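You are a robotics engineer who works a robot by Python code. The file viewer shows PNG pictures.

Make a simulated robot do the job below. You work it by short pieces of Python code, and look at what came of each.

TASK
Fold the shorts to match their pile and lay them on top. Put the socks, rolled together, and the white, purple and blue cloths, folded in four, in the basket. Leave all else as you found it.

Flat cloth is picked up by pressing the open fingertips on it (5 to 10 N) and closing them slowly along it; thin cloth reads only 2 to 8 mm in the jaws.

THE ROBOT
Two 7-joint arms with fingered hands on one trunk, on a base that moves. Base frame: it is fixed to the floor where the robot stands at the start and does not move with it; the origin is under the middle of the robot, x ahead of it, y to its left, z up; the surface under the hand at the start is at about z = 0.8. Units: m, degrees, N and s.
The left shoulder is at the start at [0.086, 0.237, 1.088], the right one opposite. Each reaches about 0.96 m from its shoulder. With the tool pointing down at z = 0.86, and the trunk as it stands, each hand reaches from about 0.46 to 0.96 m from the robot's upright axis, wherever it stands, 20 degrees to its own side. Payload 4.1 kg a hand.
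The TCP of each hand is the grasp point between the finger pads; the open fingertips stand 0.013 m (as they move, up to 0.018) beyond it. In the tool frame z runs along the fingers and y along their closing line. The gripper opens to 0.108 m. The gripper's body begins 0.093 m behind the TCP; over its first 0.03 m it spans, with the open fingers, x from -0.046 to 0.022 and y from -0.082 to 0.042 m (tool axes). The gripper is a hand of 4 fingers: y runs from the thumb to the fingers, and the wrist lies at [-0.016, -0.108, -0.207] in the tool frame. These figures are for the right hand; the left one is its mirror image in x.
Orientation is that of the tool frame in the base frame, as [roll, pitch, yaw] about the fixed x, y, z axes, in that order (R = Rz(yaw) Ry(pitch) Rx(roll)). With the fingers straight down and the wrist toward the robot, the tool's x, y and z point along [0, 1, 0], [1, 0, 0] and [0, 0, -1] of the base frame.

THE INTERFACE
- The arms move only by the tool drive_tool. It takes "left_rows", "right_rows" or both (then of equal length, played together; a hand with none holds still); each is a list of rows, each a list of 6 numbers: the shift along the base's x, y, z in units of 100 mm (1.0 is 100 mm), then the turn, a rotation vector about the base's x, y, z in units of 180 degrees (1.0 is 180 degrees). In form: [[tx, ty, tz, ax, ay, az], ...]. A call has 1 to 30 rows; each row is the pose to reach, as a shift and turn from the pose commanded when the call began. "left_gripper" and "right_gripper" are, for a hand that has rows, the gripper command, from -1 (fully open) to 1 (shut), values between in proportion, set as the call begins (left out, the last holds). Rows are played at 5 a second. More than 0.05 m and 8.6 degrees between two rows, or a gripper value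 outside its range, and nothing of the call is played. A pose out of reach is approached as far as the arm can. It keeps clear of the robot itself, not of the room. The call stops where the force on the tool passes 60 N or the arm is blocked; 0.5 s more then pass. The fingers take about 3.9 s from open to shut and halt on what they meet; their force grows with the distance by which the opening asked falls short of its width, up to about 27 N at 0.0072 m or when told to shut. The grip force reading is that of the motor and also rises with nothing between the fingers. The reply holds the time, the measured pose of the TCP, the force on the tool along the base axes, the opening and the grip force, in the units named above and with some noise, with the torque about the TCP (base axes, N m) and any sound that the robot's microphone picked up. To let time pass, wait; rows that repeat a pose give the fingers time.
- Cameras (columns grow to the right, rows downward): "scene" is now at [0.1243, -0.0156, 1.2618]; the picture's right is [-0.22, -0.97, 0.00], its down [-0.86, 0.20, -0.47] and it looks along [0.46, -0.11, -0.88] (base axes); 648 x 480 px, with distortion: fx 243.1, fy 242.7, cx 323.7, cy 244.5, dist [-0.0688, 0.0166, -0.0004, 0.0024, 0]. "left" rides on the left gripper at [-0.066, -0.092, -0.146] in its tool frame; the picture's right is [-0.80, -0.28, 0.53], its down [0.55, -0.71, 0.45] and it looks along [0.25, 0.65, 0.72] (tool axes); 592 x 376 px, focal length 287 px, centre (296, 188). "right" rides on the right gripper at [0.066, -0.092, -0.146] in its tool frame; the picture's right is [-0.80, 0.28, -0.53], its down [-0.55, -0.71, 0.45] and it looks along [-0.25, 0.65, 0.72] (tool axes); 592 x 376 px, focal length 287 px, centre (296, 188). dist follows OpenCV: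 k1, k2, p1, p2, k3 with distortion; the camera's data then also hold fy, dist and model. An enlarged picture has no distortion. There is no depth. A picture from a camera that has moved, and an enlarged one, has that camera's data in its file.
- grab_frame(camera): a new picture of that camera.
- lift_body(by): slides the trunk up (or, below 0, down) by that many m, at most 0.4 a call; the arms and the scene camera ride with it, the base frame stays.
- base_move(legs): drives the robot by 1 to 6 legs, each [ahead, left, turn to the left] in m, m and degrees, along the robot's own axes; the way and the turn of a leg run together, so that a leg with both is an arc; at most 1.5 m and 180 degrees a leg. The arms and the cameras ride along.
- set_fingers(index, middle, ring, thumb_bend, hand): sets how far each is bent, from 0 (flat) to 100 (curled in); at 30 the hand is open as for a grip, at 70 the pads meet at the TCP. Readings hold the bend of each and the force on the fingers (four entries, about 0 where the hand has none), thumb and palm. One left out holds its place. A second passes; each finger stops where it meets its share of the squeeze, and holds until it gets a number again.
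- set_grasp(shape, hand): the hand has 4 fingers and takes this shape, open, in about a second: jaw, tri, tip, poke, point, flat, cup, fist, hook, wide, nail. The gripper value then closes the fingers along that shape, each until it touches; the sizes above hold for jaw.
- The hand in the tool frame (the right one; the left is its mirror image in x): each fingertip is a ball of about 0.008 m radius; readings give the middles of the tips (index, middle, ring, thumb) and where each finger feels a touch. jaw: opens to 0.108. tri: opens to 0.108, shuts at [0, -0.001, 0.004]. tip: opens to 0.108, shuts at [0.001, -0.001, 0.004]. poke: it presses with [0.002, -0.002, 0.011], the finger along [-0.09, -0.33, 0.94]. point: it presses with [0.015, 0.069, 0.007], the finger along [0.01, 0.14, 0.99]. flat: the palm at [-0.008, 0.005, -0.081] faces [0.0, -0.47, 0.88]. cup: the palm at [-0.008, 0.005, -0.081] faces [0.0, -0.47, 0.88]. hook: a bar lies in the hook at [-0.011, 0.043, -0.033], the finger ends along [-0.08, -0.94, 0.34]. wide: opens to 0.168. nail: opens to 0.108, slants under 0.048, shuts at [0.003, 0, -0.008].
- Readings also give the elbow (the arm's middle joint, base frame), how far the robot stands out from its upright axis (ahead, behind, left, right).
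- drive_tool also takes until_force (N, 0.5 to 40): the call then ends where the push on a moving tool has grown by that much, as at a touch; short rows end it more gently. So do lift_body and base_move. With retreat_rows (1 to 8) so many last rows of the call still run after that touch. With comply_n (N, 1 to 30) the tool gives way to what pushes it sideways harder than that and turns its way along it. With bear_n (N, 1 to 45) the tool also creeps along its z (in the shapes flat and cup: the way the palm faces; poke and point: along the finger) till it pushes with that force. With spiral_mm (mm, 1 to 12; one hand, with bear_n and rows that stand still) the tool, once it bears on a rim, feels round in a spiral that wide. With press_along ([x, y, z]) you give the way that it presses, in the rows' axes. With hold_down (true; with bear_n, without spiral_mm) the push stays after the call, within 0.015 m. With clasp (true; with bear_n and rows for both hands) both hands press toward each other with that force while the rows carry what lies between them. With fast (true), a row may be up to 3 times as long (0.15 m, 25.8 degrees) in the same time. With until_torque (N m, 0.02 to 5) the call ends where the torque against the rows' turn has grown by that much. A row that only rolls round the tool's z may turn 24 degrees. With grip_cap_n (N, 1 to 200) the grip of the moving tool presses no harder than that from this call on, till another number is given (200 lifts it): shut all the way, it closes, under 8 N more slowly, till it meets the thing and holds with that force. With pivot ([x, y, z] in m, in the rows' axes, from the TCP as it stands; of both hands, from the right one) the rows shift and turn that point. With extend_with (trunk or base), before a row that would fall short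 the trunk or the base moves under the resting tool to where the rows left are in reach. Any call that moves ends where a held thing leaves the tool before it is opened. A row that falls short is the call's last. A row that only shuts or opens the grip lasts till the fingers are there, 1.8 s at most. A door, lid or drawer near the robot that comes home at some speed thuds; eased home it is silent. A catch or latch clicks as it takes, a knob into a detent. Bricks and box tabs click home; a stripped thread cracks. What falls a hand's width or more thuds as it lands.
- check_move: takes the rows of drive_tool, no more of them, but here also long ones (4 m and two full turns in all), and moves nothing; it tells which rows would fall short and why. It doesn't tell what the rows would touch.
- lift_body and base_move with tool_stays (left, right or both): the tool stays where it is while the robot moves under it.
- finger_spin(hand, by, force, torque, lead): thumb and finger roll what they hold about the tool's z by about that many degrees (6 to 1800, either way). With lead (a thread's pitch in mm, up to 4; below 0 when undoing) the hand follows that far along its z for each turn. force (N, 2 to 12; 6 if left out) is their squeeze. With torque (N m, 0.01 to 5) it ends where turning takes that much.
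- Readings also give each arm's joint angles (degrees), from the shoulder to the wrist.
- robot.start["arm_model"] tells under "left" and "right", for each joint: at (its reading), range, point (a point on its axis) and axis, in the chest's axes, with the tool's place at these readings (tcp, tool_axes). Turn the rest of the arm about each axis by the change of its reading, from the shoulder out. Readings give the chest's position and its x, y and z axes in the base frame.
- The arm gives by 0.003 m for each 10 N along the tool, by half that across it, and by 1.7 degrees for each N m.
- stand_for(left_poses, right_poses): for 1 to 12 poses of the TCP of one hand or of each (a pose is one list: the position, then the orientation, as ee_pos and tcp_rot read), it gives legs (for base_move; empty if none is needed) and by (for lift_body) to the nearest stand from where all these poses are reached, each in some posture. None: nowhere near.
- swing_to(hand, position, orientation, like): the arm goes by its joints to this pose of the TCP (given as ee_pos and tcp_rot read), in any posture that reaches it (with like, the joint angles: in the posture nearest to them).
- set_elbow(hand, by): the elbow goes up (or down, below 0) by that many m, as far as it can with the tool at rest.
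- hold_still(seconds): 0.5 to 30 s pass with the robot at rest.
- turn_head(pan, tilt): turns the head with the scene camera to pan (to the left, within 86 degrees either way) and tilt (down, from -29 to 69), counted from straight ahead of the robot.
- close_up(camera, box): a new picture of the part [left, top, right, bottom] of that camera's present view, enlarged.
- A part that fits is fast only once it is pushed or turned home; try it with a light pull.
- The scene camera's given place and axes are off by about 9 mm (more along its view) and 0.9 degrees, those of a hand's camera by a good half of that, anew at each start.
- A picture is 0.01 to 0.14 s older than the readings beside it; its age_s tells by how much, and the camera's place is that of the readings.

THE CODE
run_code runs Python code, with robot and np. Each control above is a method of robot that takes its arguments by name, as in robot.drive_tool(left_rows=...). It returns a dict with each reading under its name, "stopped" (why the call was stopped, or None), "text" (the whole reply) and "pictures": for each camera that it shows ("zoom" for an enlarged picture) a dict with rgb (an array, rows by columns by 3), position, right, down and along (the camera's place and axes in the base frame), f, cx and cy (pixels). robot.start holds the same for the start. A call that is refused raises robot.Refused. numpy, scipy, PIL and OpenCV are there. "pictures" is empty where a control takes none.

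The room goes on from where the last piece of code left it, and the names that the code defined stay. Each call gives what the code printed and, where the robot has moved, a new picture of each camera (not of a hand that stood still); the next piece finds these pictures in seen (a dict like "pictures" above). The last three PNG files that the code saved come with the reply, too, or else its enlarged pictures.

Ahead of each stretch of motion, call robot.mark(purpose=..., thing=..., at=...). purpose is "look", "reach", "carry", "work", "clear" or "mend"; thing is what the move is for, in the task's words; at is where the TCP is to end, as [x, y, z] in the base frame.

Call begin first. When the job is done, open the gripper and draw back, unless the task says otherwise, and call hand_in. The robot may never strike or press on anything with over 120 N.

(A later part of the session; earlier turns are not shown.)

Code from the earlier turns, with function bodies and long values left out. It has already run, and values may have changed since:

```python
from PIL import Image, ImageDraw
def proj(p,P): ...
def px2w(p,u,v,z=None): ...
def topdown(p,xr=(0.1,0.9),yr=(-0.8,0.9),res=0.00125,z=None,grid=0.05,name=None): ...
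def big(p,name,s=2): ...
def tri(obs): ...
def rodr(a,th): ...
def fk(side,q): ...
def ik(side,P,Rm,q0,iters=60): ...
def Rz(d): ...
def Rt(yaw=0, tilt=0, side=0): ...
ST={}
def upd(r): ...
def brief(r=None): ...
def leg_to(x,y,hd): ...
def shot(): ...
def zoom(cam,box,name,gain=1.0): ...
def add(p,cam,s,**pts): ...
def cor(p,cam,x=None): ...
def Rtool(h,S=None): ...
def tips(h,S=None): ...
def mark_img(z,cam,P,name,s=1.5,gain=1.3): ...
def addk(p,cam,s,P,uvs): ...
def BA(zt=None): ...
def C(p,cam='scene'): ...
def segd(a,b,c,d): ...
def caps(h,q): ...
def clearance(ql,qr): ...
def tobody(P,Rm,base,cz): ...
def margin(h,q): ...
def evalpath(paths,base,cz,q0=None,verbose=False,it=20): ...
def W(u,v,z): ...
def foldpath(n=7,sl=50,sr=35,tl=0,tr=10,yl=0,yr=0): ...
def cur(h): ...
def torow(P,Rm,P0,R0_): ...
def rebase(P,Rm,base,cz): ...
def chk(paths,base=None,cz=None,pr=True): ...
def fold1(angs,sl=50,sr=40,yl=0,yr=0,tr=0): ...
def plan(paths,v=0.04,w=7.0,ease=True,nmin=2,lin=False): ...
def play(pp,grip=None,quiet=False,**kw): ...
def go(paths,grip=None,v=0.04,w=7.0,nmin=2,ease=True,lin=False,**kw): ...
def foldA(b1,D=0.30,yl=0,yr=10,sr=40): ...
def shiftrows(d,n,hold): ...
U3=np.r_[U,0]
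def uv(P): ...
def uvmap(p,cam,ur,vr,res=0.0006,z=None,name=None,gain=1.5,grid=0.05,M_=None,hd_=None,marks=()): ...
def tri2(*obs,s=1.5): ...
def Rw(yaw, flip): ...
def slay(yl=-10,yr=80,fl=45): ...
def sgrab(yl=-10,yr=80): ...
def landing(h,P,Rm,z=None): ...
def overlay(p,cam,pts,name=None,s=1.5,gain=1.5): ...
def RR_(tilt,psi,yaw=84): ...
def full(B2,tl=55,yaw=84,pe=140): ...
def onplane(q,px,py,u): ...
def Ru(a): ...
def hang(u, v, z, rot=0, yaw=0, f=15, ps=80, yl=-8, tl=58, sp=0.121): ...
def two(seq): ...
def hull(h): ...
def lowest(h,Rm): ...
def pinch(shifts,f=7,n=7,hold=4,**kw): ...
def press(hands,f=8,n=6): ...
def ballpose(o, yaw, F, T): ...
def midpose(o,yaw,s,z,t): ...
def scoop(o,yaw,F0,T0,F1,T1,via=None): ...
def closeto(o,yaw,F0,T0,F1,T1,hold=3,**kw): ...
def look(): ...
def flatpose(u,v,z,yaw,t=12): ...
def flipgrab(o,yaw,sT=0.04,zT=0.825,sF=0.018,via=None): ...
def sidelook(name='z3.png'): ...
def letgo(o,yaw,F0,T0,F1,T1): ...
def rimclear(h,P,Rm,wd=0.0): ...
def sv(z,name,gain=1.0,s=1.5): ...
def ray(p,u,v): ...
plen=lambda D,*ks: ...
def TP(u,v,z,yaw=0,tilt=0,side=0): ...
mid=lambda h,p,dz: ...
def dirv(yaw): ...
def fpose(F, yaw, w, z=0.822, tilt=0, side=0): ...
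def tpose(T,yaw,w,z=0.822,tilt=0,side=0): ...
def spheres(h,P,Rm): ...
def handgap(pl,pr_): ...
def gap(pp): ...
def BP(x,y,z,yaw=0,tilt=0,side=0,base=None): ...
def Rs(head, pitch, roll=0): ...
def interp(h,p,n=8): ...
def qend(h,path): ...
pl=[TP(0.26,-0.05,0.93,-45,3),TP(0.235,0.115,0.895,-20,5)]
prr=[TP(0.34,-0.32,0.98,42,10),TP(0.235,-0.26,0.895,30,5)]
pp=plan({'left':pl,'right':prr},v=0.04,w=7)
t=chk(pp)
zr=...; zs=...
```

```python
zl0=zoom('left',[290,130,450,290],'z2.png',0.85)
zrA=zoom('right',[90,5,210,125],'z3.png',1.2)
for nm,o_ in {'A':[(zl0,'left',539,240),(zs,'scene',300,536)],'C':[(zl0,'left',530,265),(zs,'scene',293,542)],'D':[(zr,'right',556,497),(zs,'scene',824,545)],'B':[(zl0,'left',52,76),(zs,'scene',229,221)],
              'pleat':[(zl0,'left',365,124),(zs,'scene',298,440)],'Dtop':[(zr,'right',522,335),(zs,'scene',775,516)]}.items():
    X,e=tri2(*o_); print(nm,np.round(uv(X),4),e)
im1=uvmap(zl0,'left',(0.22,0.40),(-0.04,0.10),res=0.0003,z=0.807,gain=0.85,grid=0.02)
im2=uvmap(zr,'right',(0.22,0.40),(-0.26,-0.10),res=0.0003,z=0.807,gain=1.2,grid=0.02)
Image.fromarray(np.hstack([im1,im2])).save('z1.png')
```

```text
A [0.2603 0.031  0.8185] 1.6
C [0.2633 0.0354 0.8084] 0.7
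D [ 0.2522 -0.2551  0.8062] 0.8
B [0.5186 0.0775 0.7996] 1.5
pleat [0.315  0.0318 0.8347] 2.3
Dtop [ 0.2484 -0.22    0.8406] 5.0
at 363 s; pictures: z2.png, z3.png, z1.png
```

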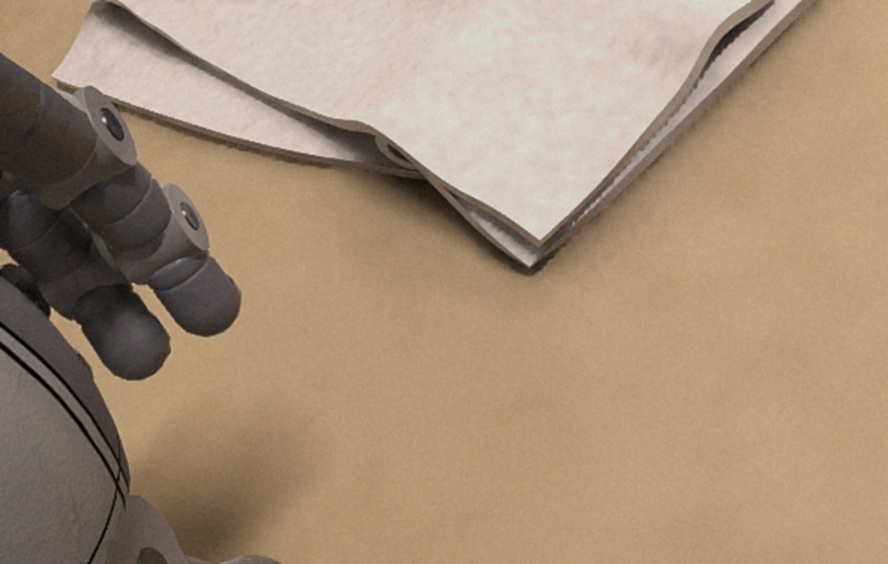

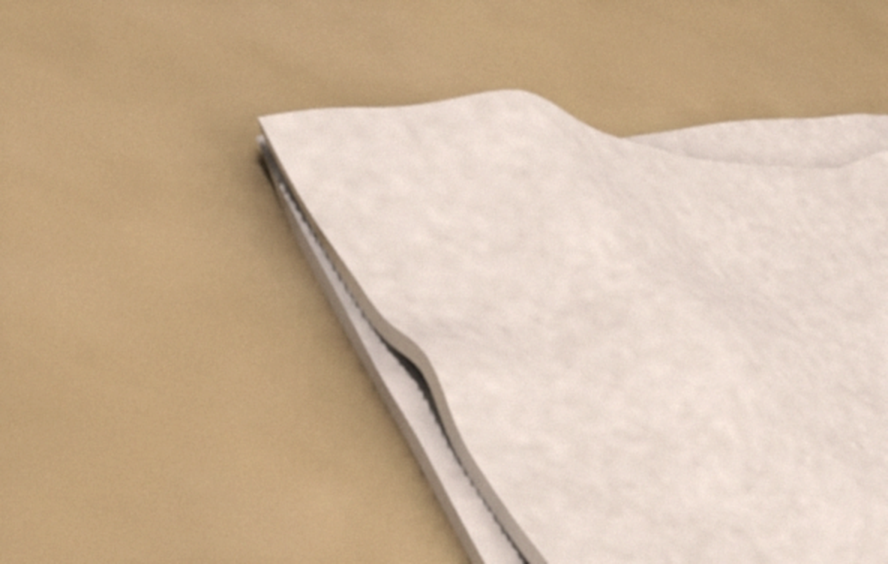

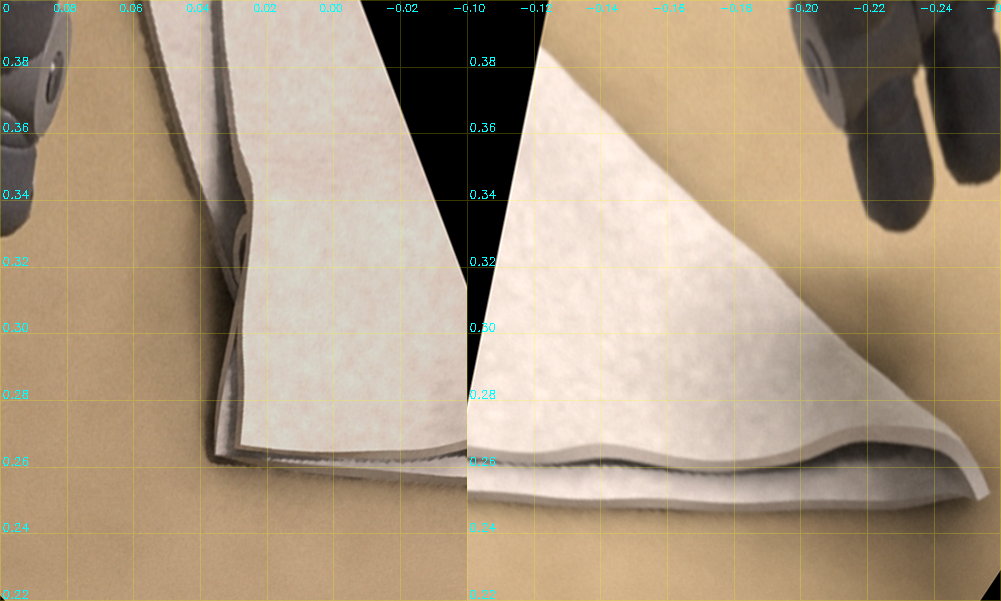

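```python
for nm,o_ in {'A':[(zl0,'left',539,240),(zrA,'right',258,118)],'C':[(zl0,'left',530,265),(zrA,'right',258,140)],'pl':[(zl0,'left',355,121),(zrA,'right',520,90)]}.items():
    X,e=tri2(*o_); print(nm,np.round(uv(X),4),e)
def closerows(spec,hold=3):
    # spec: hand -> (o,yaw,F0,T0,F1,T1)
    n=max(max(2,int(round((ballpose(s[0],s[1],s[2],s[3])[2]-ballpose(s[0],s[1],s[4],s[5])[2])/0.0056))) for s in spec.values())
    out={}
    for h,(o,yaw,F0,T0,F1,T1) in spec.items():
        rows=[ballpose(o,yaw,np.array(F0)+(np.array(F1)-F0)*k/n,np.array(T0)+(np.array(T1)-T0)*k/n)[:2] for k in range(1,n+1)]
        out[h]=rows+[rows[-1]]*hold
    return out
def downto(spec,up=0.03,via=None,v=0.025,run=True):
    pa={};g={}
    for h,s in spec.items():
        P,Rm,w0=ballpose(*s[:4]); pa[h]=(via[h] if via else [])+[(P+[0,0,up],Rm),(P,Rm)]; g[h]=w0
    n=int(max(abs(g[h]-ST[h+'_gripper_width']) for h in g)/0.0056)+2
    pp=plan(pa,v=v,w=7.5,nmin=n); t=chk(pp,pr=False); gp=gap(pp)
    cr=closerows(spec); t2=chk({h:[pp[h][-1],cr[h][-1]] for h in spec},pr=False)
    print('gap',gp,'open',{h:round(x,3) for h,x in g.items()},t[:200],'|',t2[:200])
    if 'every' not in t or 'every' not in t2 or gp<0.015: return False
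    if run:
        play(pp,grip=g,quiet=True)
        for h in spec: print(' down',h,ST['stopped'],ST[h+'_contact_force'],np.round(tips(h)[:,2],4),ST[h+'_gripper_width'])
    return True
spec={'left':((0.261,0.012),-3,(-0.040,0.8235),(0.02,0.8165),(-0.029,0.8215),(-0.0135,0.8180)),
      'right':((0.262,-0.232),-18,(-0.028,0.8165),(0.032,0.8165),(-0.016,0.8175),(-0.0005,0.8175))}
robot.mark(purpose='reach',thing='white cloth',at=W(0.28,0.012,0.822).tolist())
ok=downto(spec)
zl=zoom('left',[250,170,430,340],'z1.png',0.9)
zr=zoom('right',[170,170,350,340],'z2.png',1.3)
```

```text
A [0.2631 0.0297 0.8134] 1.0
C [0.2663 0.0343 0.804 ] 1.2
pl [0.3239 0.0315 0.8281] 4.3
gap 0.054 open {'left': np.float64(0.045), 'right': np.float64(0.044)} every row is in reach | every row is in reach
 down left None [0.4, 2.3, -0.1] [0.8236 0.8231 0.8278 0.8169] 0.0449
 down right None [-0.1, 0.1, 1.8] [0.8156 0.8149 0.8195 0.8164] 0.0449
at 366 s; pictures: scene, right, left, z1.png, z2.png
```

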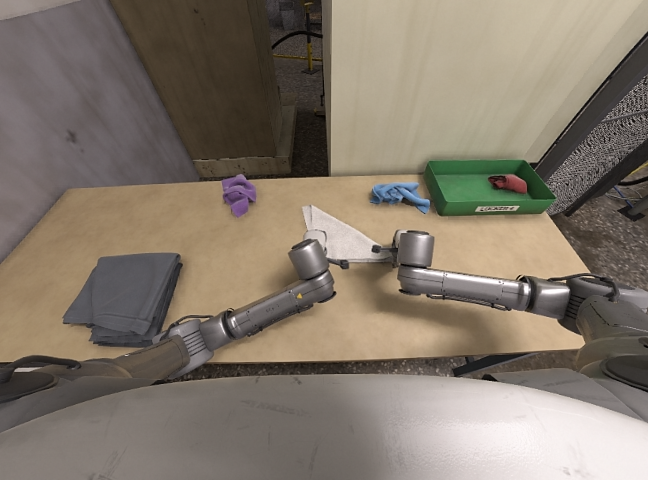

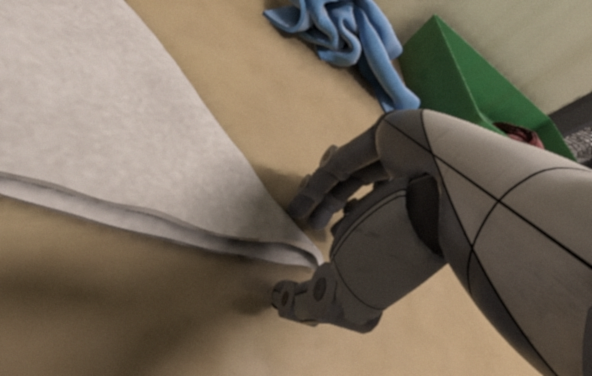

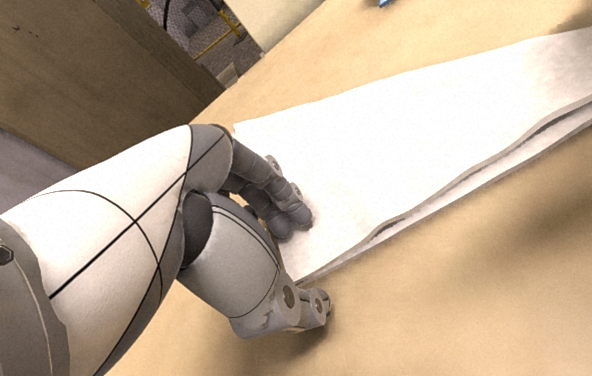

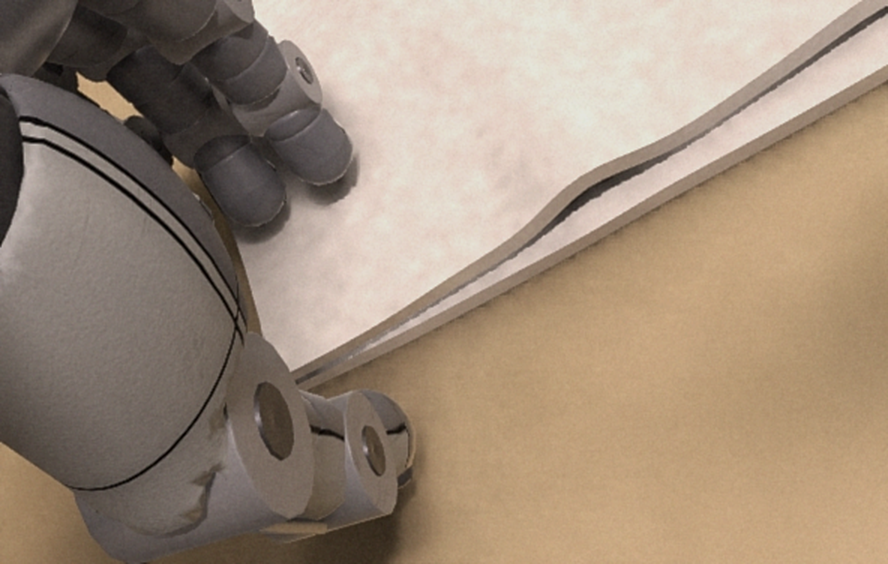

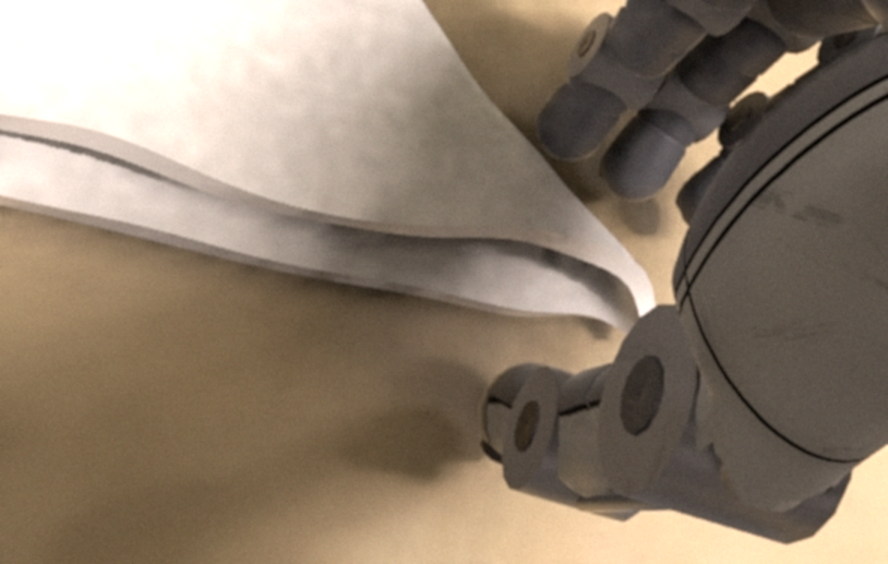

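```python
spec={'left':((0.261,0.012),-3,(-0.041,0.8195),(0.019,0.8138),(-0.033,0.8185),(-0.0175,0.8162)),
      'right':((0.262,-0.232),-18,(-0.028,0.8160),(0.032,0.8160),(-0.016,0.8170),(-0.0005,0.8170))}
play(closerows(spec,hold=4),grip={'left':0,'right':0})
zl=zoom('left',[250,170,430,340],'z1.png',0.9)
zr=zoom('right',[170,170,350,340],'z2.png',1.3)
```

```text
t 368.9 stop=None base [-0.0713, 0.2379, -6.3] chest z 1.282
 left p[0.4882, 0.1874, 0.821] r[171.6, -0.1, 81.2] F[0.7, 1.5, 0.5] w0.0000 g26.8 ff[0.0, 0.0, 0.0, 0.1, 0.0, 0.0] q[22, 16, -58, 104, -14, -80, 65]
 right p[0.4479, -0.0556, 0.8211] r[180.0, 0.1, 66.2] F[-0.1, 1.3, 0.5] w0.0000 g27.1 ff[0.1, 0.0, 0.1, 0.0, 0.0, 0.0] q[30, 51, -68, 118, 8, -81, 95]
at 369 s; pictures: scene, right, left, z1.png, z2.png
```

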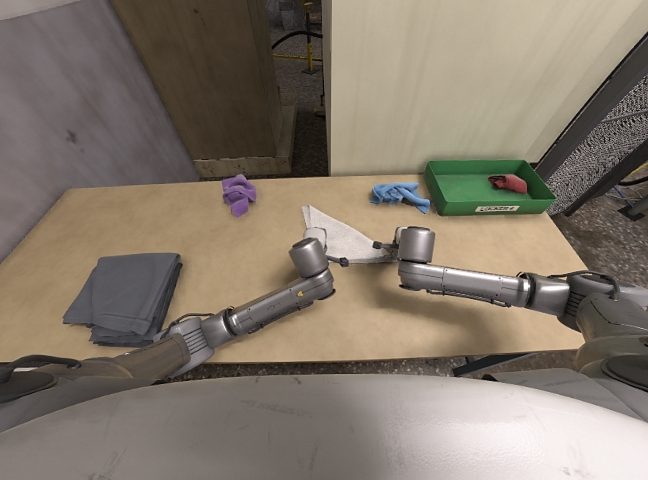

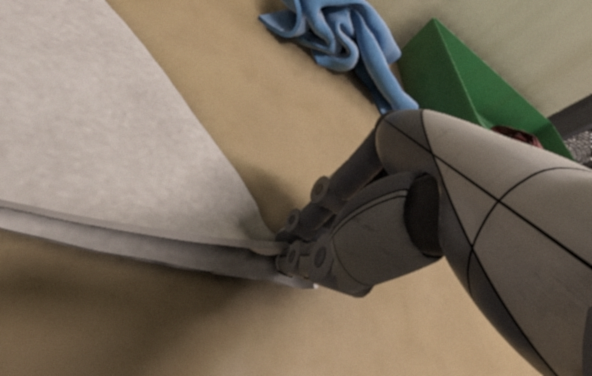

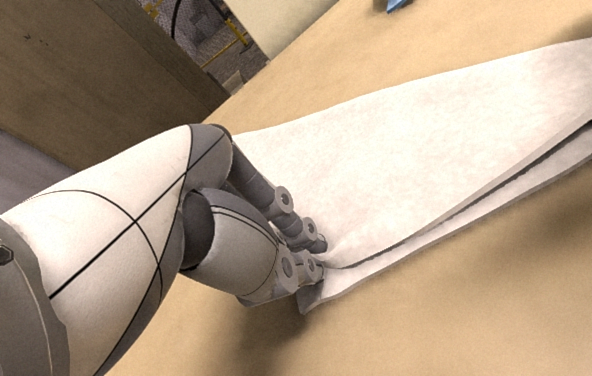

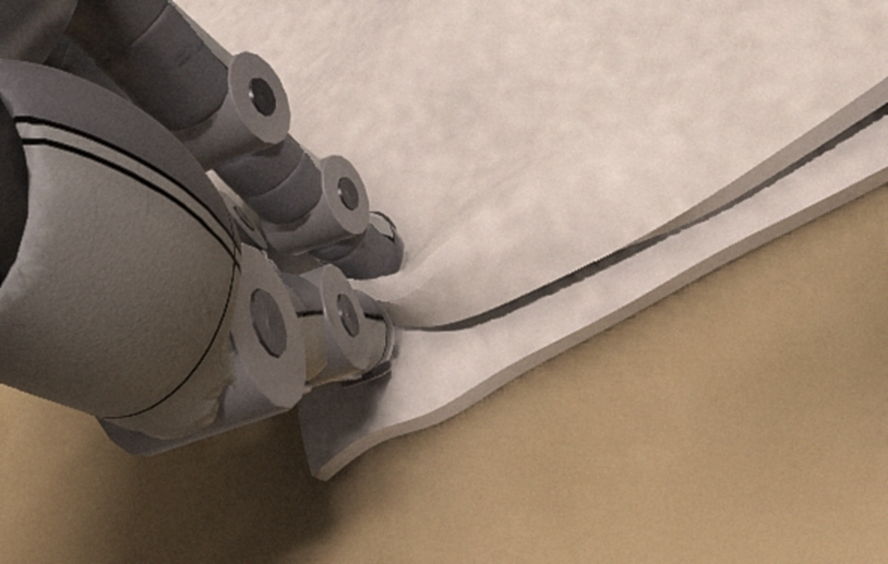

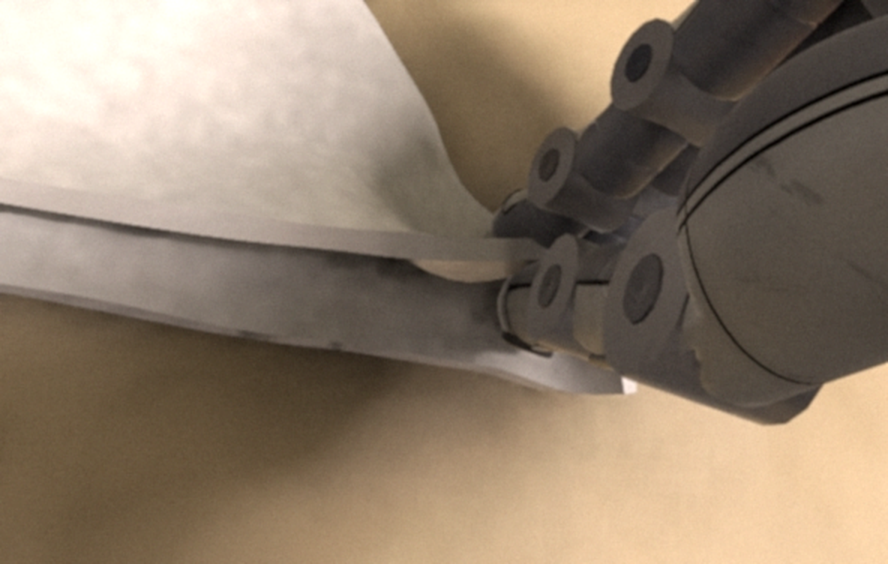

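```python
def both(u,vc,z,sp,yl,yr,tilt,rot=0):
    d=dirv(90+rot)*sp/2
    return TP(u+d[0],vc+d[1],z,yl+rot,tilt),TP(u-d[0],vc-d[1],z,yr+rot,tilt)
def two(*L): return {'left':[a[0] for a in L],'right':[a[1] for a in L]}
def run2(pa,v=0.03,w=6,grip=None,nmin=2,**kw):
    pp=plan(pa,v=v,w=w,nmin=nmin); t=chk(pp,pr=False); gp=gap(pp); ev=evalpath(pp,ST['robot x, y, heading'],ST['chest position'][2])
    print(t[:300],'gap',gp,ev)
    if 'every' in t and gp>0.012: return play(pp,grip=grip,**kw)
robot.mark(purpose='work',thing='white cloth',at=W(0.30,0.08,1.12).tolist())
print(np.round(uv(cur('left')[0]),3),np.round(uv(cur('right')[0]),3))
run2(two(both(0.285,-0.108,0.865,0.243,-5,-12,7),both(0.315,-0.09,0.96,0.243,-8,-3,13)),v=0.022)
zs=zoom('scene',[260,140,440,290],'z1.png',1.1)
```

```text
[0.286 0.011 0.821] [ 0.27  -0.235  0.821]
every row is in reach gap 0.057 (np.float64(0.0), np.float64(0.051), 17)
t 371.4 stop=None base [-0.0713, 0.2379, -6.3] chest z 1.282
 left p[0.5199, 0.2054, 0.9599] r[166.9, -0.1, 76.2] F[-0.8, 1.4, -0.3] w0.0000 g27.5 ff[0.1, 0.0, 0.1, 0.0, 0.0, 0.0] q[31, 20, -51, 119, -4, -90, 56]
 right p[0.4952, -0.0368, 0.9599] r[166.9, -0.1, 81.2] F[0.8, 0.8, 0.7] w0.0000 g27.0 ff[0.0, 0.0, 0.0, 0.0, 0.0, 0.1] q[39, 58, -65, 128, 7, -78, 86]
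at 371 s; pictures: scene, right, left, z1.png
```

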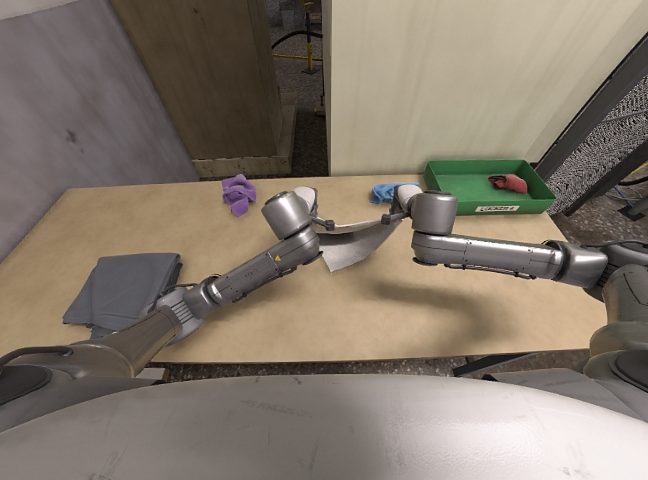

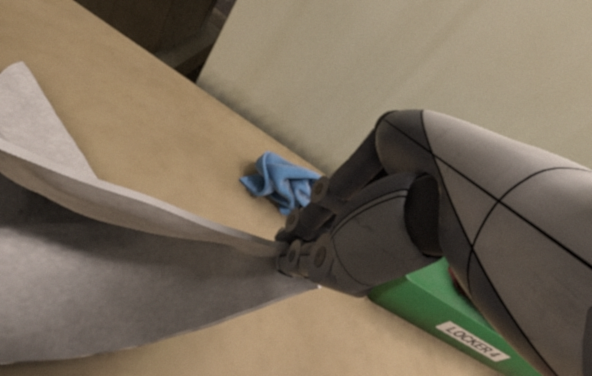

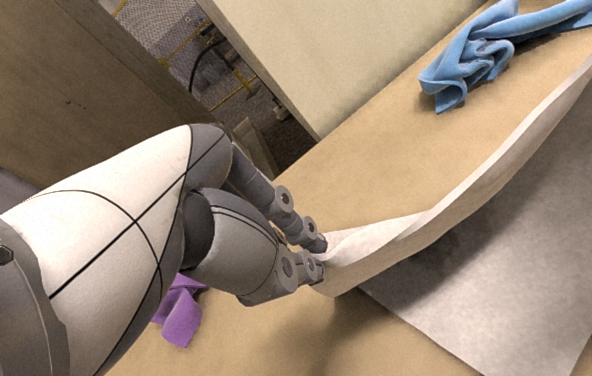

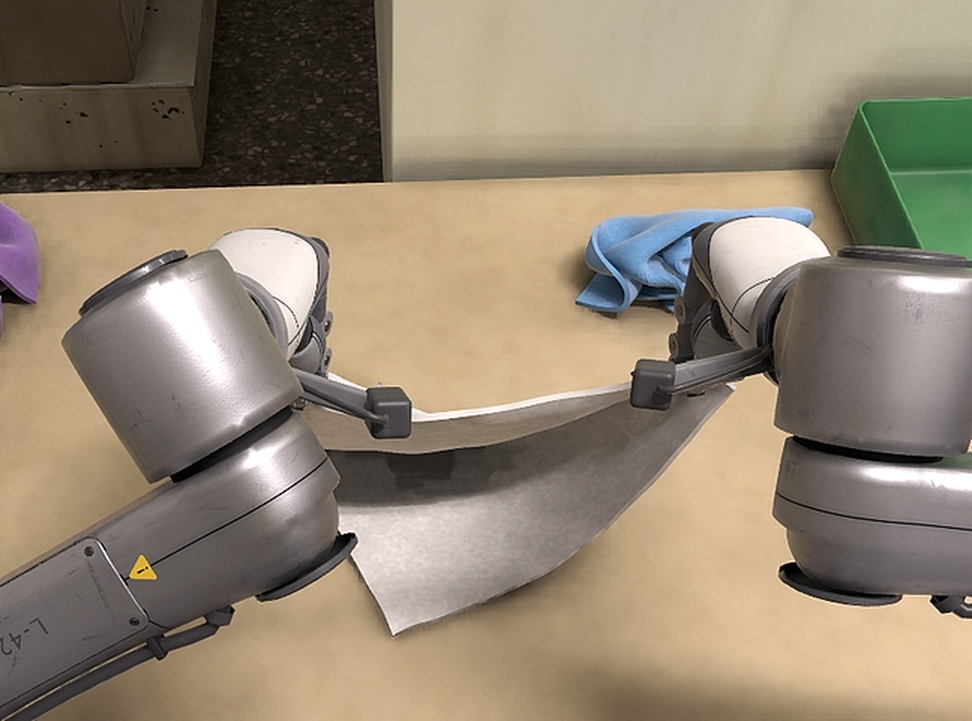

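```python
run2(two(both(0.32,-0.06,1.05,0.245,-10,3,18),both(0.30,-0.03,1.125,0.247,-12,8,22)),v=0.022)
zs=zoom('scene',[240,120,440,300],'z1.png',1.1)
```

```text
every row is in reach gap 0.081 (np.float64(0.0), np.float64(0.075), 2)
t 373.9 stop=None base [-0.0713, 0.2379, -6.3] chest z 1.281
 left p[0.5105, 0.268, 1.1246] r[158.3, 0.1, 72.3] F[1.2, 2.2, -1.3] w0.0000 g27.0 ff[0.0, 0.1, 0.0, 0.0, 0.0, 0.0] q[39, 29, -38, 139, 8, -102, 51]
 right p[0.4857, 0.0234, 1.1249] r[158.1, 0.2, 92.3] F[0.6, -0.9, 0.1] w0.0000 g27.1 ff[0.0, 0.0, 0.0, 0.1, 0.0, 0.0] q[53, 60, -60, 143, 17, -86, 81]
at 374 s; pictures: scene, right, left, z1.png
```

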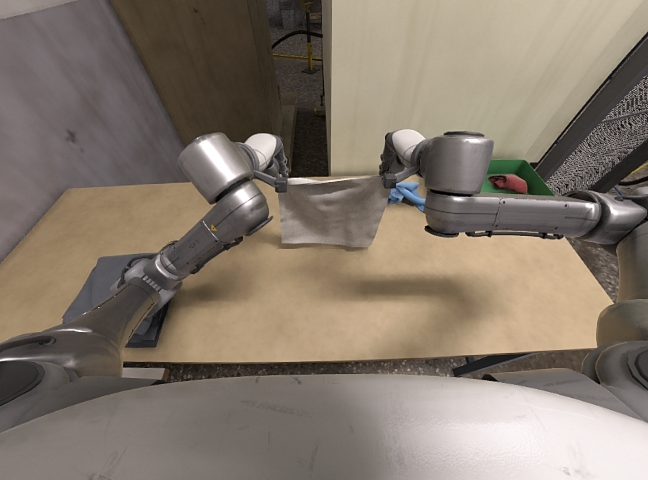

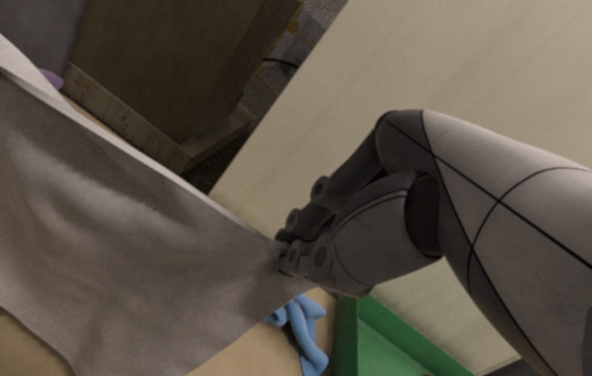

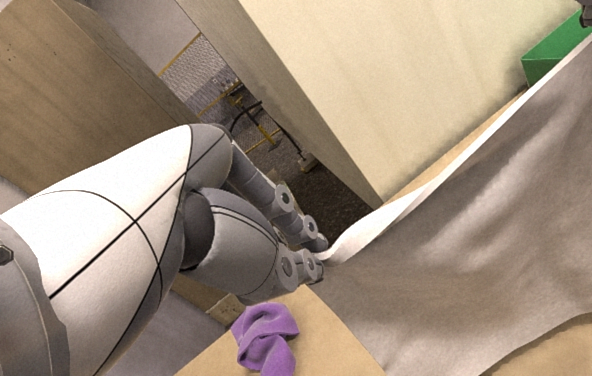

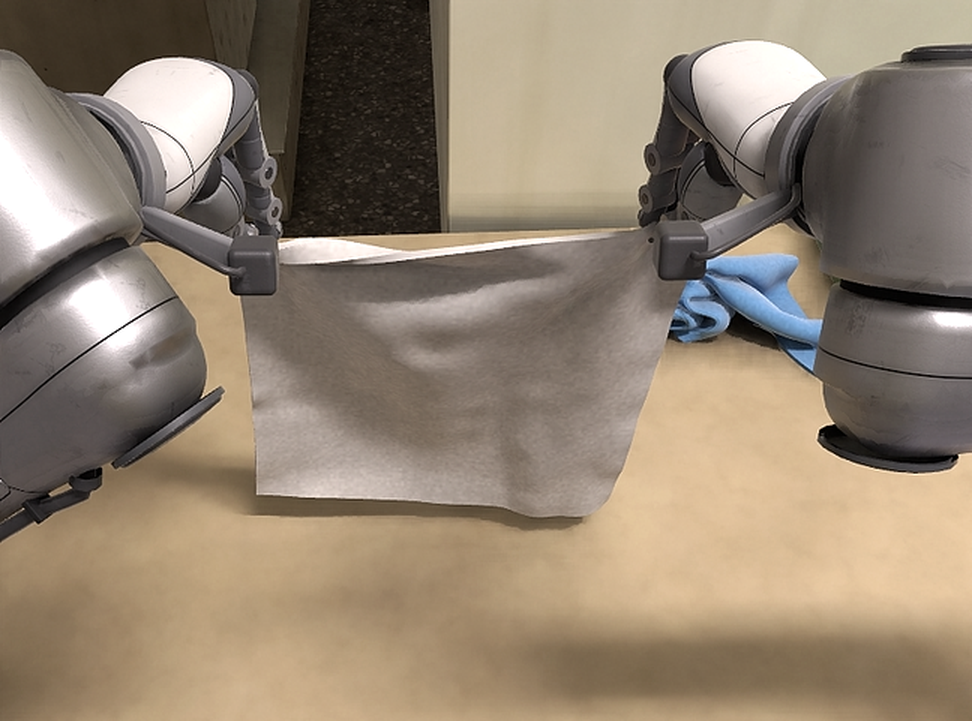

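```python
zs2=zoom('scene',[335,215,395,260],'z1.png',1.2)
def onplane_u(p,cam,a,b,u0,s=1.5):
    c=cor(p,cam); d=ray(c,a/s,b/s); O=c['position']; t=(u0-uv(O)[0])/(d@U3); return np.round(uv(O+t*d),3)
for a,b in [(257,494),(430,503),(590,516),(615,490)]:
    print([onplane_u(zs,'scene',a,b,u0).tolist() for u0 in (0.28,0.30,0.32)])
pr=robot.grab_frame(camera='right')['pictures']['right']; pl_=robot.grab_frame(camera='left')['pictures']['left']
```

```text
[[0.28, 0.125, 0.888], [0.3, 0.131, 0.861], [0.32, 0.137, 0.834]]
[[0.28, -0.009, 0.869], [0.3, -0.009, 0.841], [0.32, -0.009, 0.813]]
[[0.28, -0.139, 0.844], [0.3, -0.145, 0.815], [0.32, -0.151, 0.785]]
[[0.28, -0.154, 0.879], [0.3, -0.161, 0.851], [0.32, -0.168, 0.824]]
at 377 s; pictures: z1.png
```

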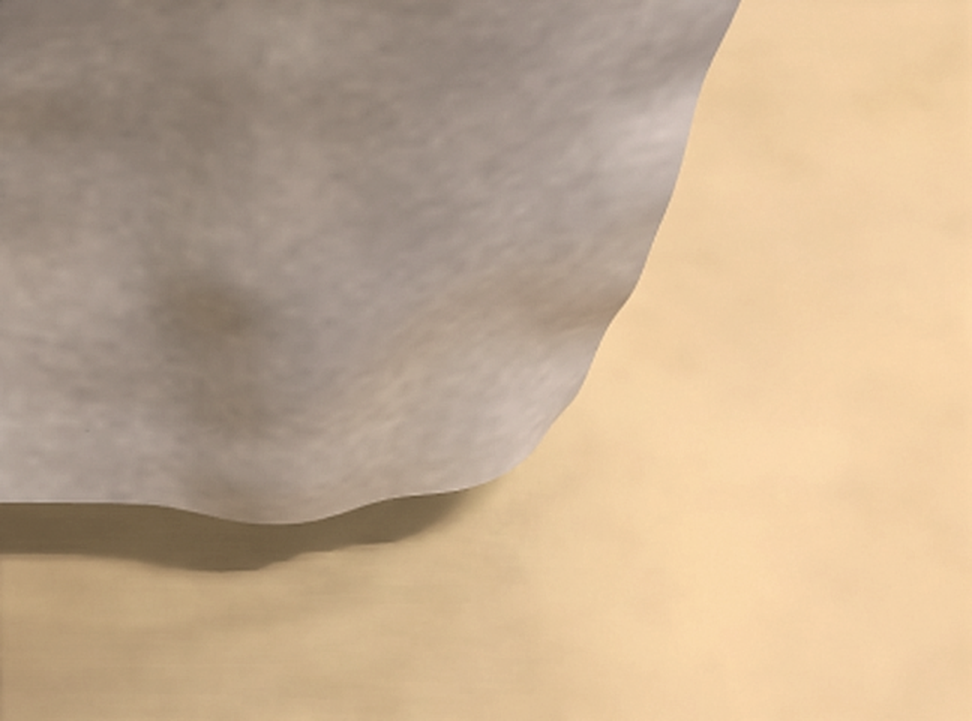

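```python
robot.mark(purpose='work',thing='white cloth',at=W(0.34,0.11,0.825).tolist())
sp=0.248
run2(two(both(0.29,-0.015,1.095,sp,-12,8,22),both(0.335,-0.012,1.068,sp,-12,8,20),both(0.41,-0.012,1.012,sp,-12,8,15),both(0.485,-0.012,0.945,sp,-12,8,10)),v=0.018)
zs=zoom('scene',[250,140,410,270],'z1.png',1.1)
```

```text
every row is in reach gap 0.114 (np.float64(0.0), np.float64(0.108), 2)
t 382.2 stop=None base [-0.0713, 0.2379, -6.3] chest z 1.282
 left p[0.6967, 0.2687, 0.9448] r[169.7, 0.5, 72.1] F[0.0, -0.1, 0.1] w0.0000 g27.2 ff[0.0, 0.1, 0.0, 0.1, 0.0, 0.0] q[41, 26, -39, 92, 17, -67, 41]
 right p[0.6725, 0.0206, 0.9449] r[169.9, 0.0, 92.1] F[0.9, 2.1, 2.5] w0.0000 g26.5 ff[0.1, 0.0, 0.1, 0.0, 0.0, 0.1] q[55, 42, -68, 94, 24, -58, 69]
at 382 s; pictures: scene, right, left, z1.png
```

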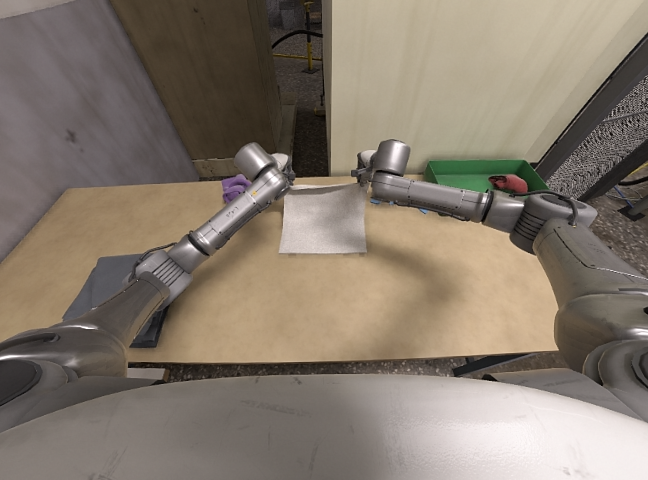

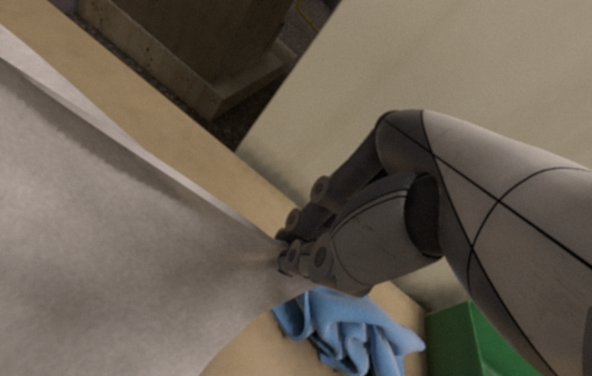

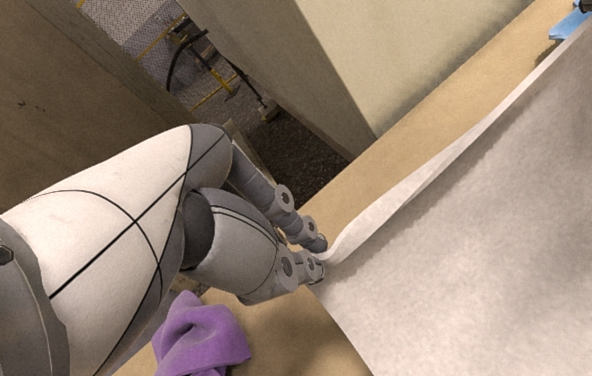

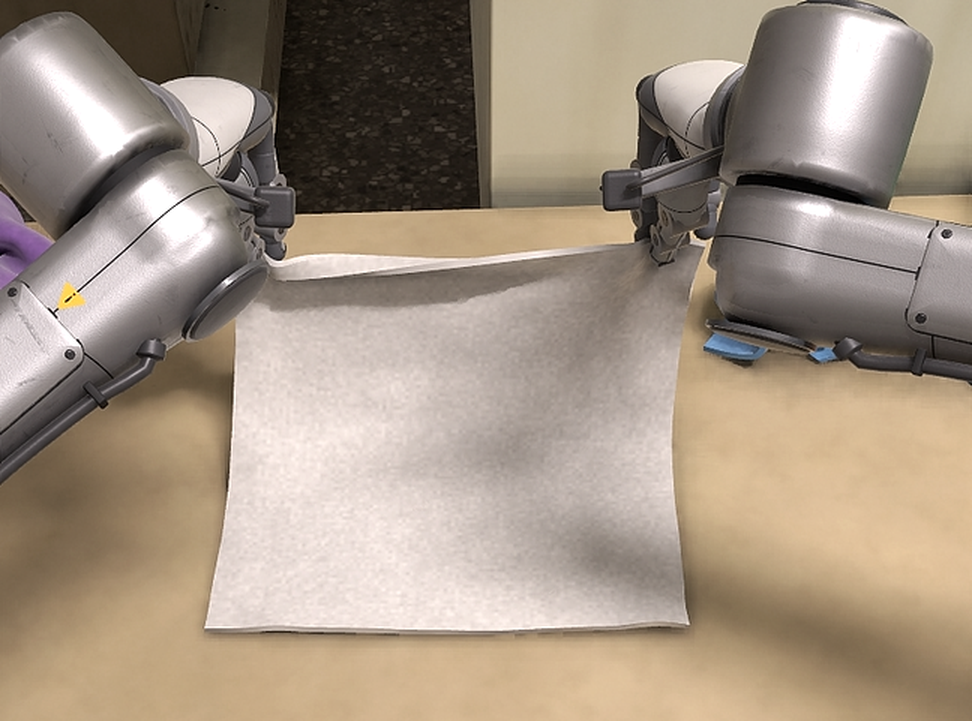

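```python
def tp(p,cam,a,b,z=0.805,s=1.5): return np.round(uv(px2w(cor(p,cam),(a+0.5)/s-0.5,(b+0.5)/s-0.5,z))[:2],4)
cL=tp(zs,'scene',205,627); cR=tp(zs,'scene',689,623); print(cL,cR,np.linalg.norm(cL-cR), tp(zs,'scene',226,510), tp(zs,'scene',680,510))
zl=zoom('left',[230,190,430,350],'z1.png',1.0); zr=zoom('right',[190,190,390,350],'z2.png',1.6)
zs2=zoom('scene',[335,165,395,210],'z3.png',1.2)
print(np.round(uv(cur('left')[0]),3),np.round(uv(cur('right')[0]),3))
```

```text
[0.3006 0.1518] [ 0.2927 -0.1456] 0.29750490752254827 [0.3925 0.1458] [ 0.3809 -0.151 ]
[0.485 0.113 0.945] [ 0.486 -0.137  0.945]
at 382 s; pictures: z1.png, z2.png, z3.png
```

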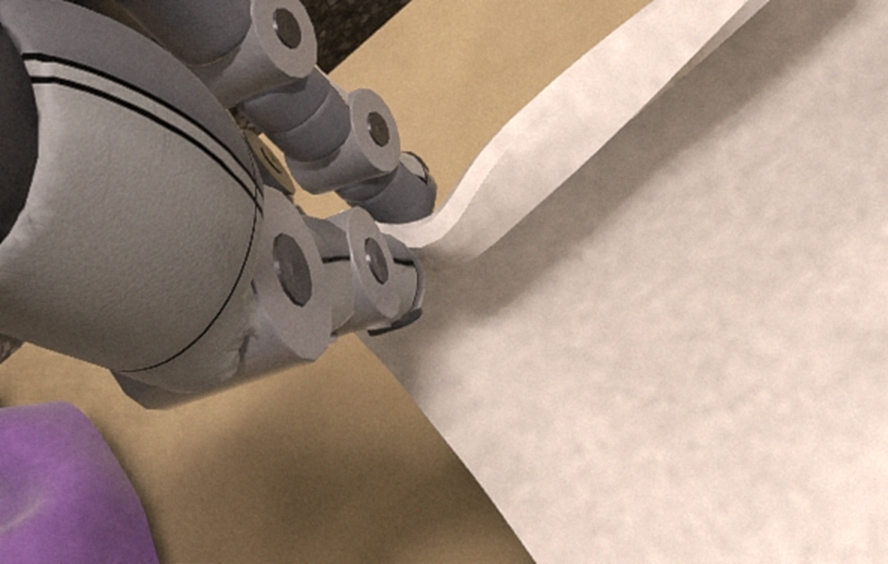

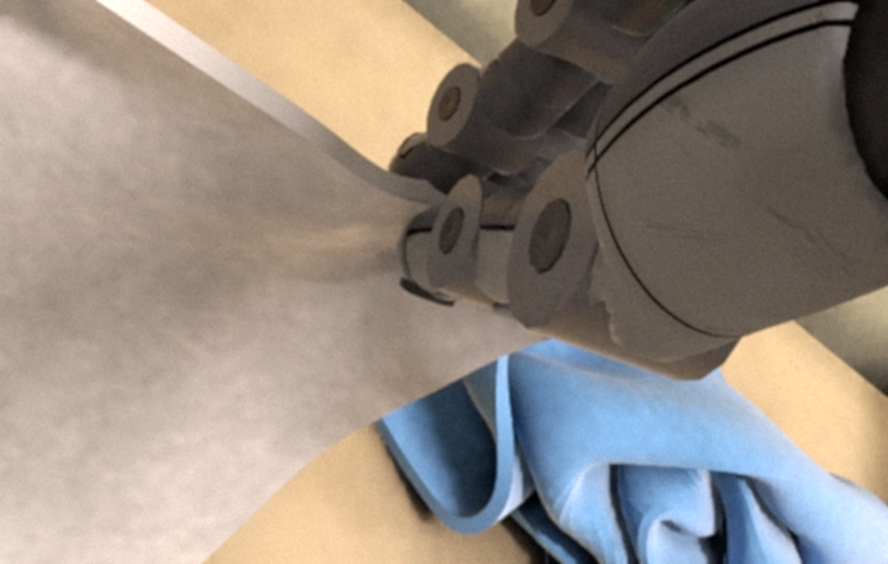

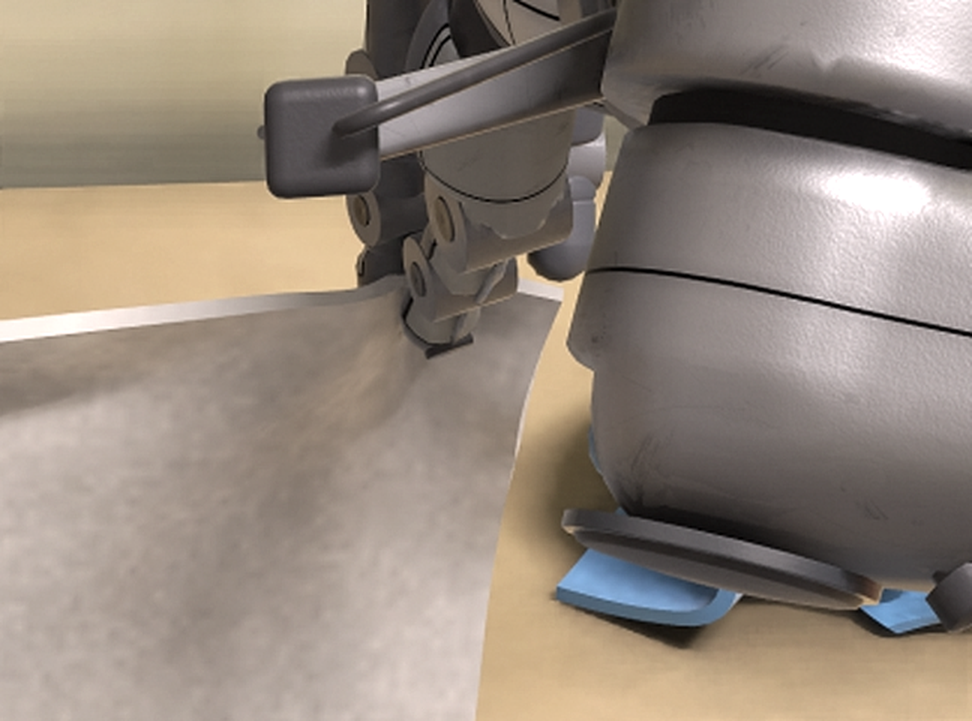

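```python
def LR(l,r,z,yl,yr,t): return (TP(l[0],l[1],z,yl,t),TP(r[0],r[1],z,yr,t))
run2(two(LR((0.44,0.120),(0.43,-0.129),0.937,-10,6,16),LR((0.385,0.127),(0.37,-0.122),0.908,-8,4,25),LR((0.345,0.131),(0.326,-0.119),0.868,-7,3,33),LR((0.321,0.132),(0.301,-0.118),0.828,-6,2,39)),v=0.018)
zs=zoom('scene',[260,170,390,270],'z1.png',1.1)
zl=zoom('left',[230,150,480,350],'z2.png',1.0); zr=zoom('right',[130,150,380,350],'z3.png',1.5)
```

```text
every row is in reach gap 0.098 (np.float64(0.0), np.float64(0.092), 35)
t 385.9 stop=None base [-0.0713, 0.2379, -6.3] chest z 1.282
 left p[0.5359, 0.3042, 0.828] r[141.2, -0.4, 78.3] F[1.8, 2.8, 0.0] w0.0000 g27.1 ff[0.0, 0.0, 0.0, 0.0, 0.0, 0.0] q[0, 17, -34, 97, -54, -31, 72]
 right p[0.49, 0.0581, 0.828] r[141.3, -0.2, 86.5] F[1.0, -1.2, 2.2] w0.0000 g26.8 ff[0.1, 0.0, 0.0, 0.0, 0.1, 0.0] q[23, 38, -74, 100, -49, -65, 105]
at 386 s; pictures: scene, right, left, z1.png, z2.png, z3.png
```

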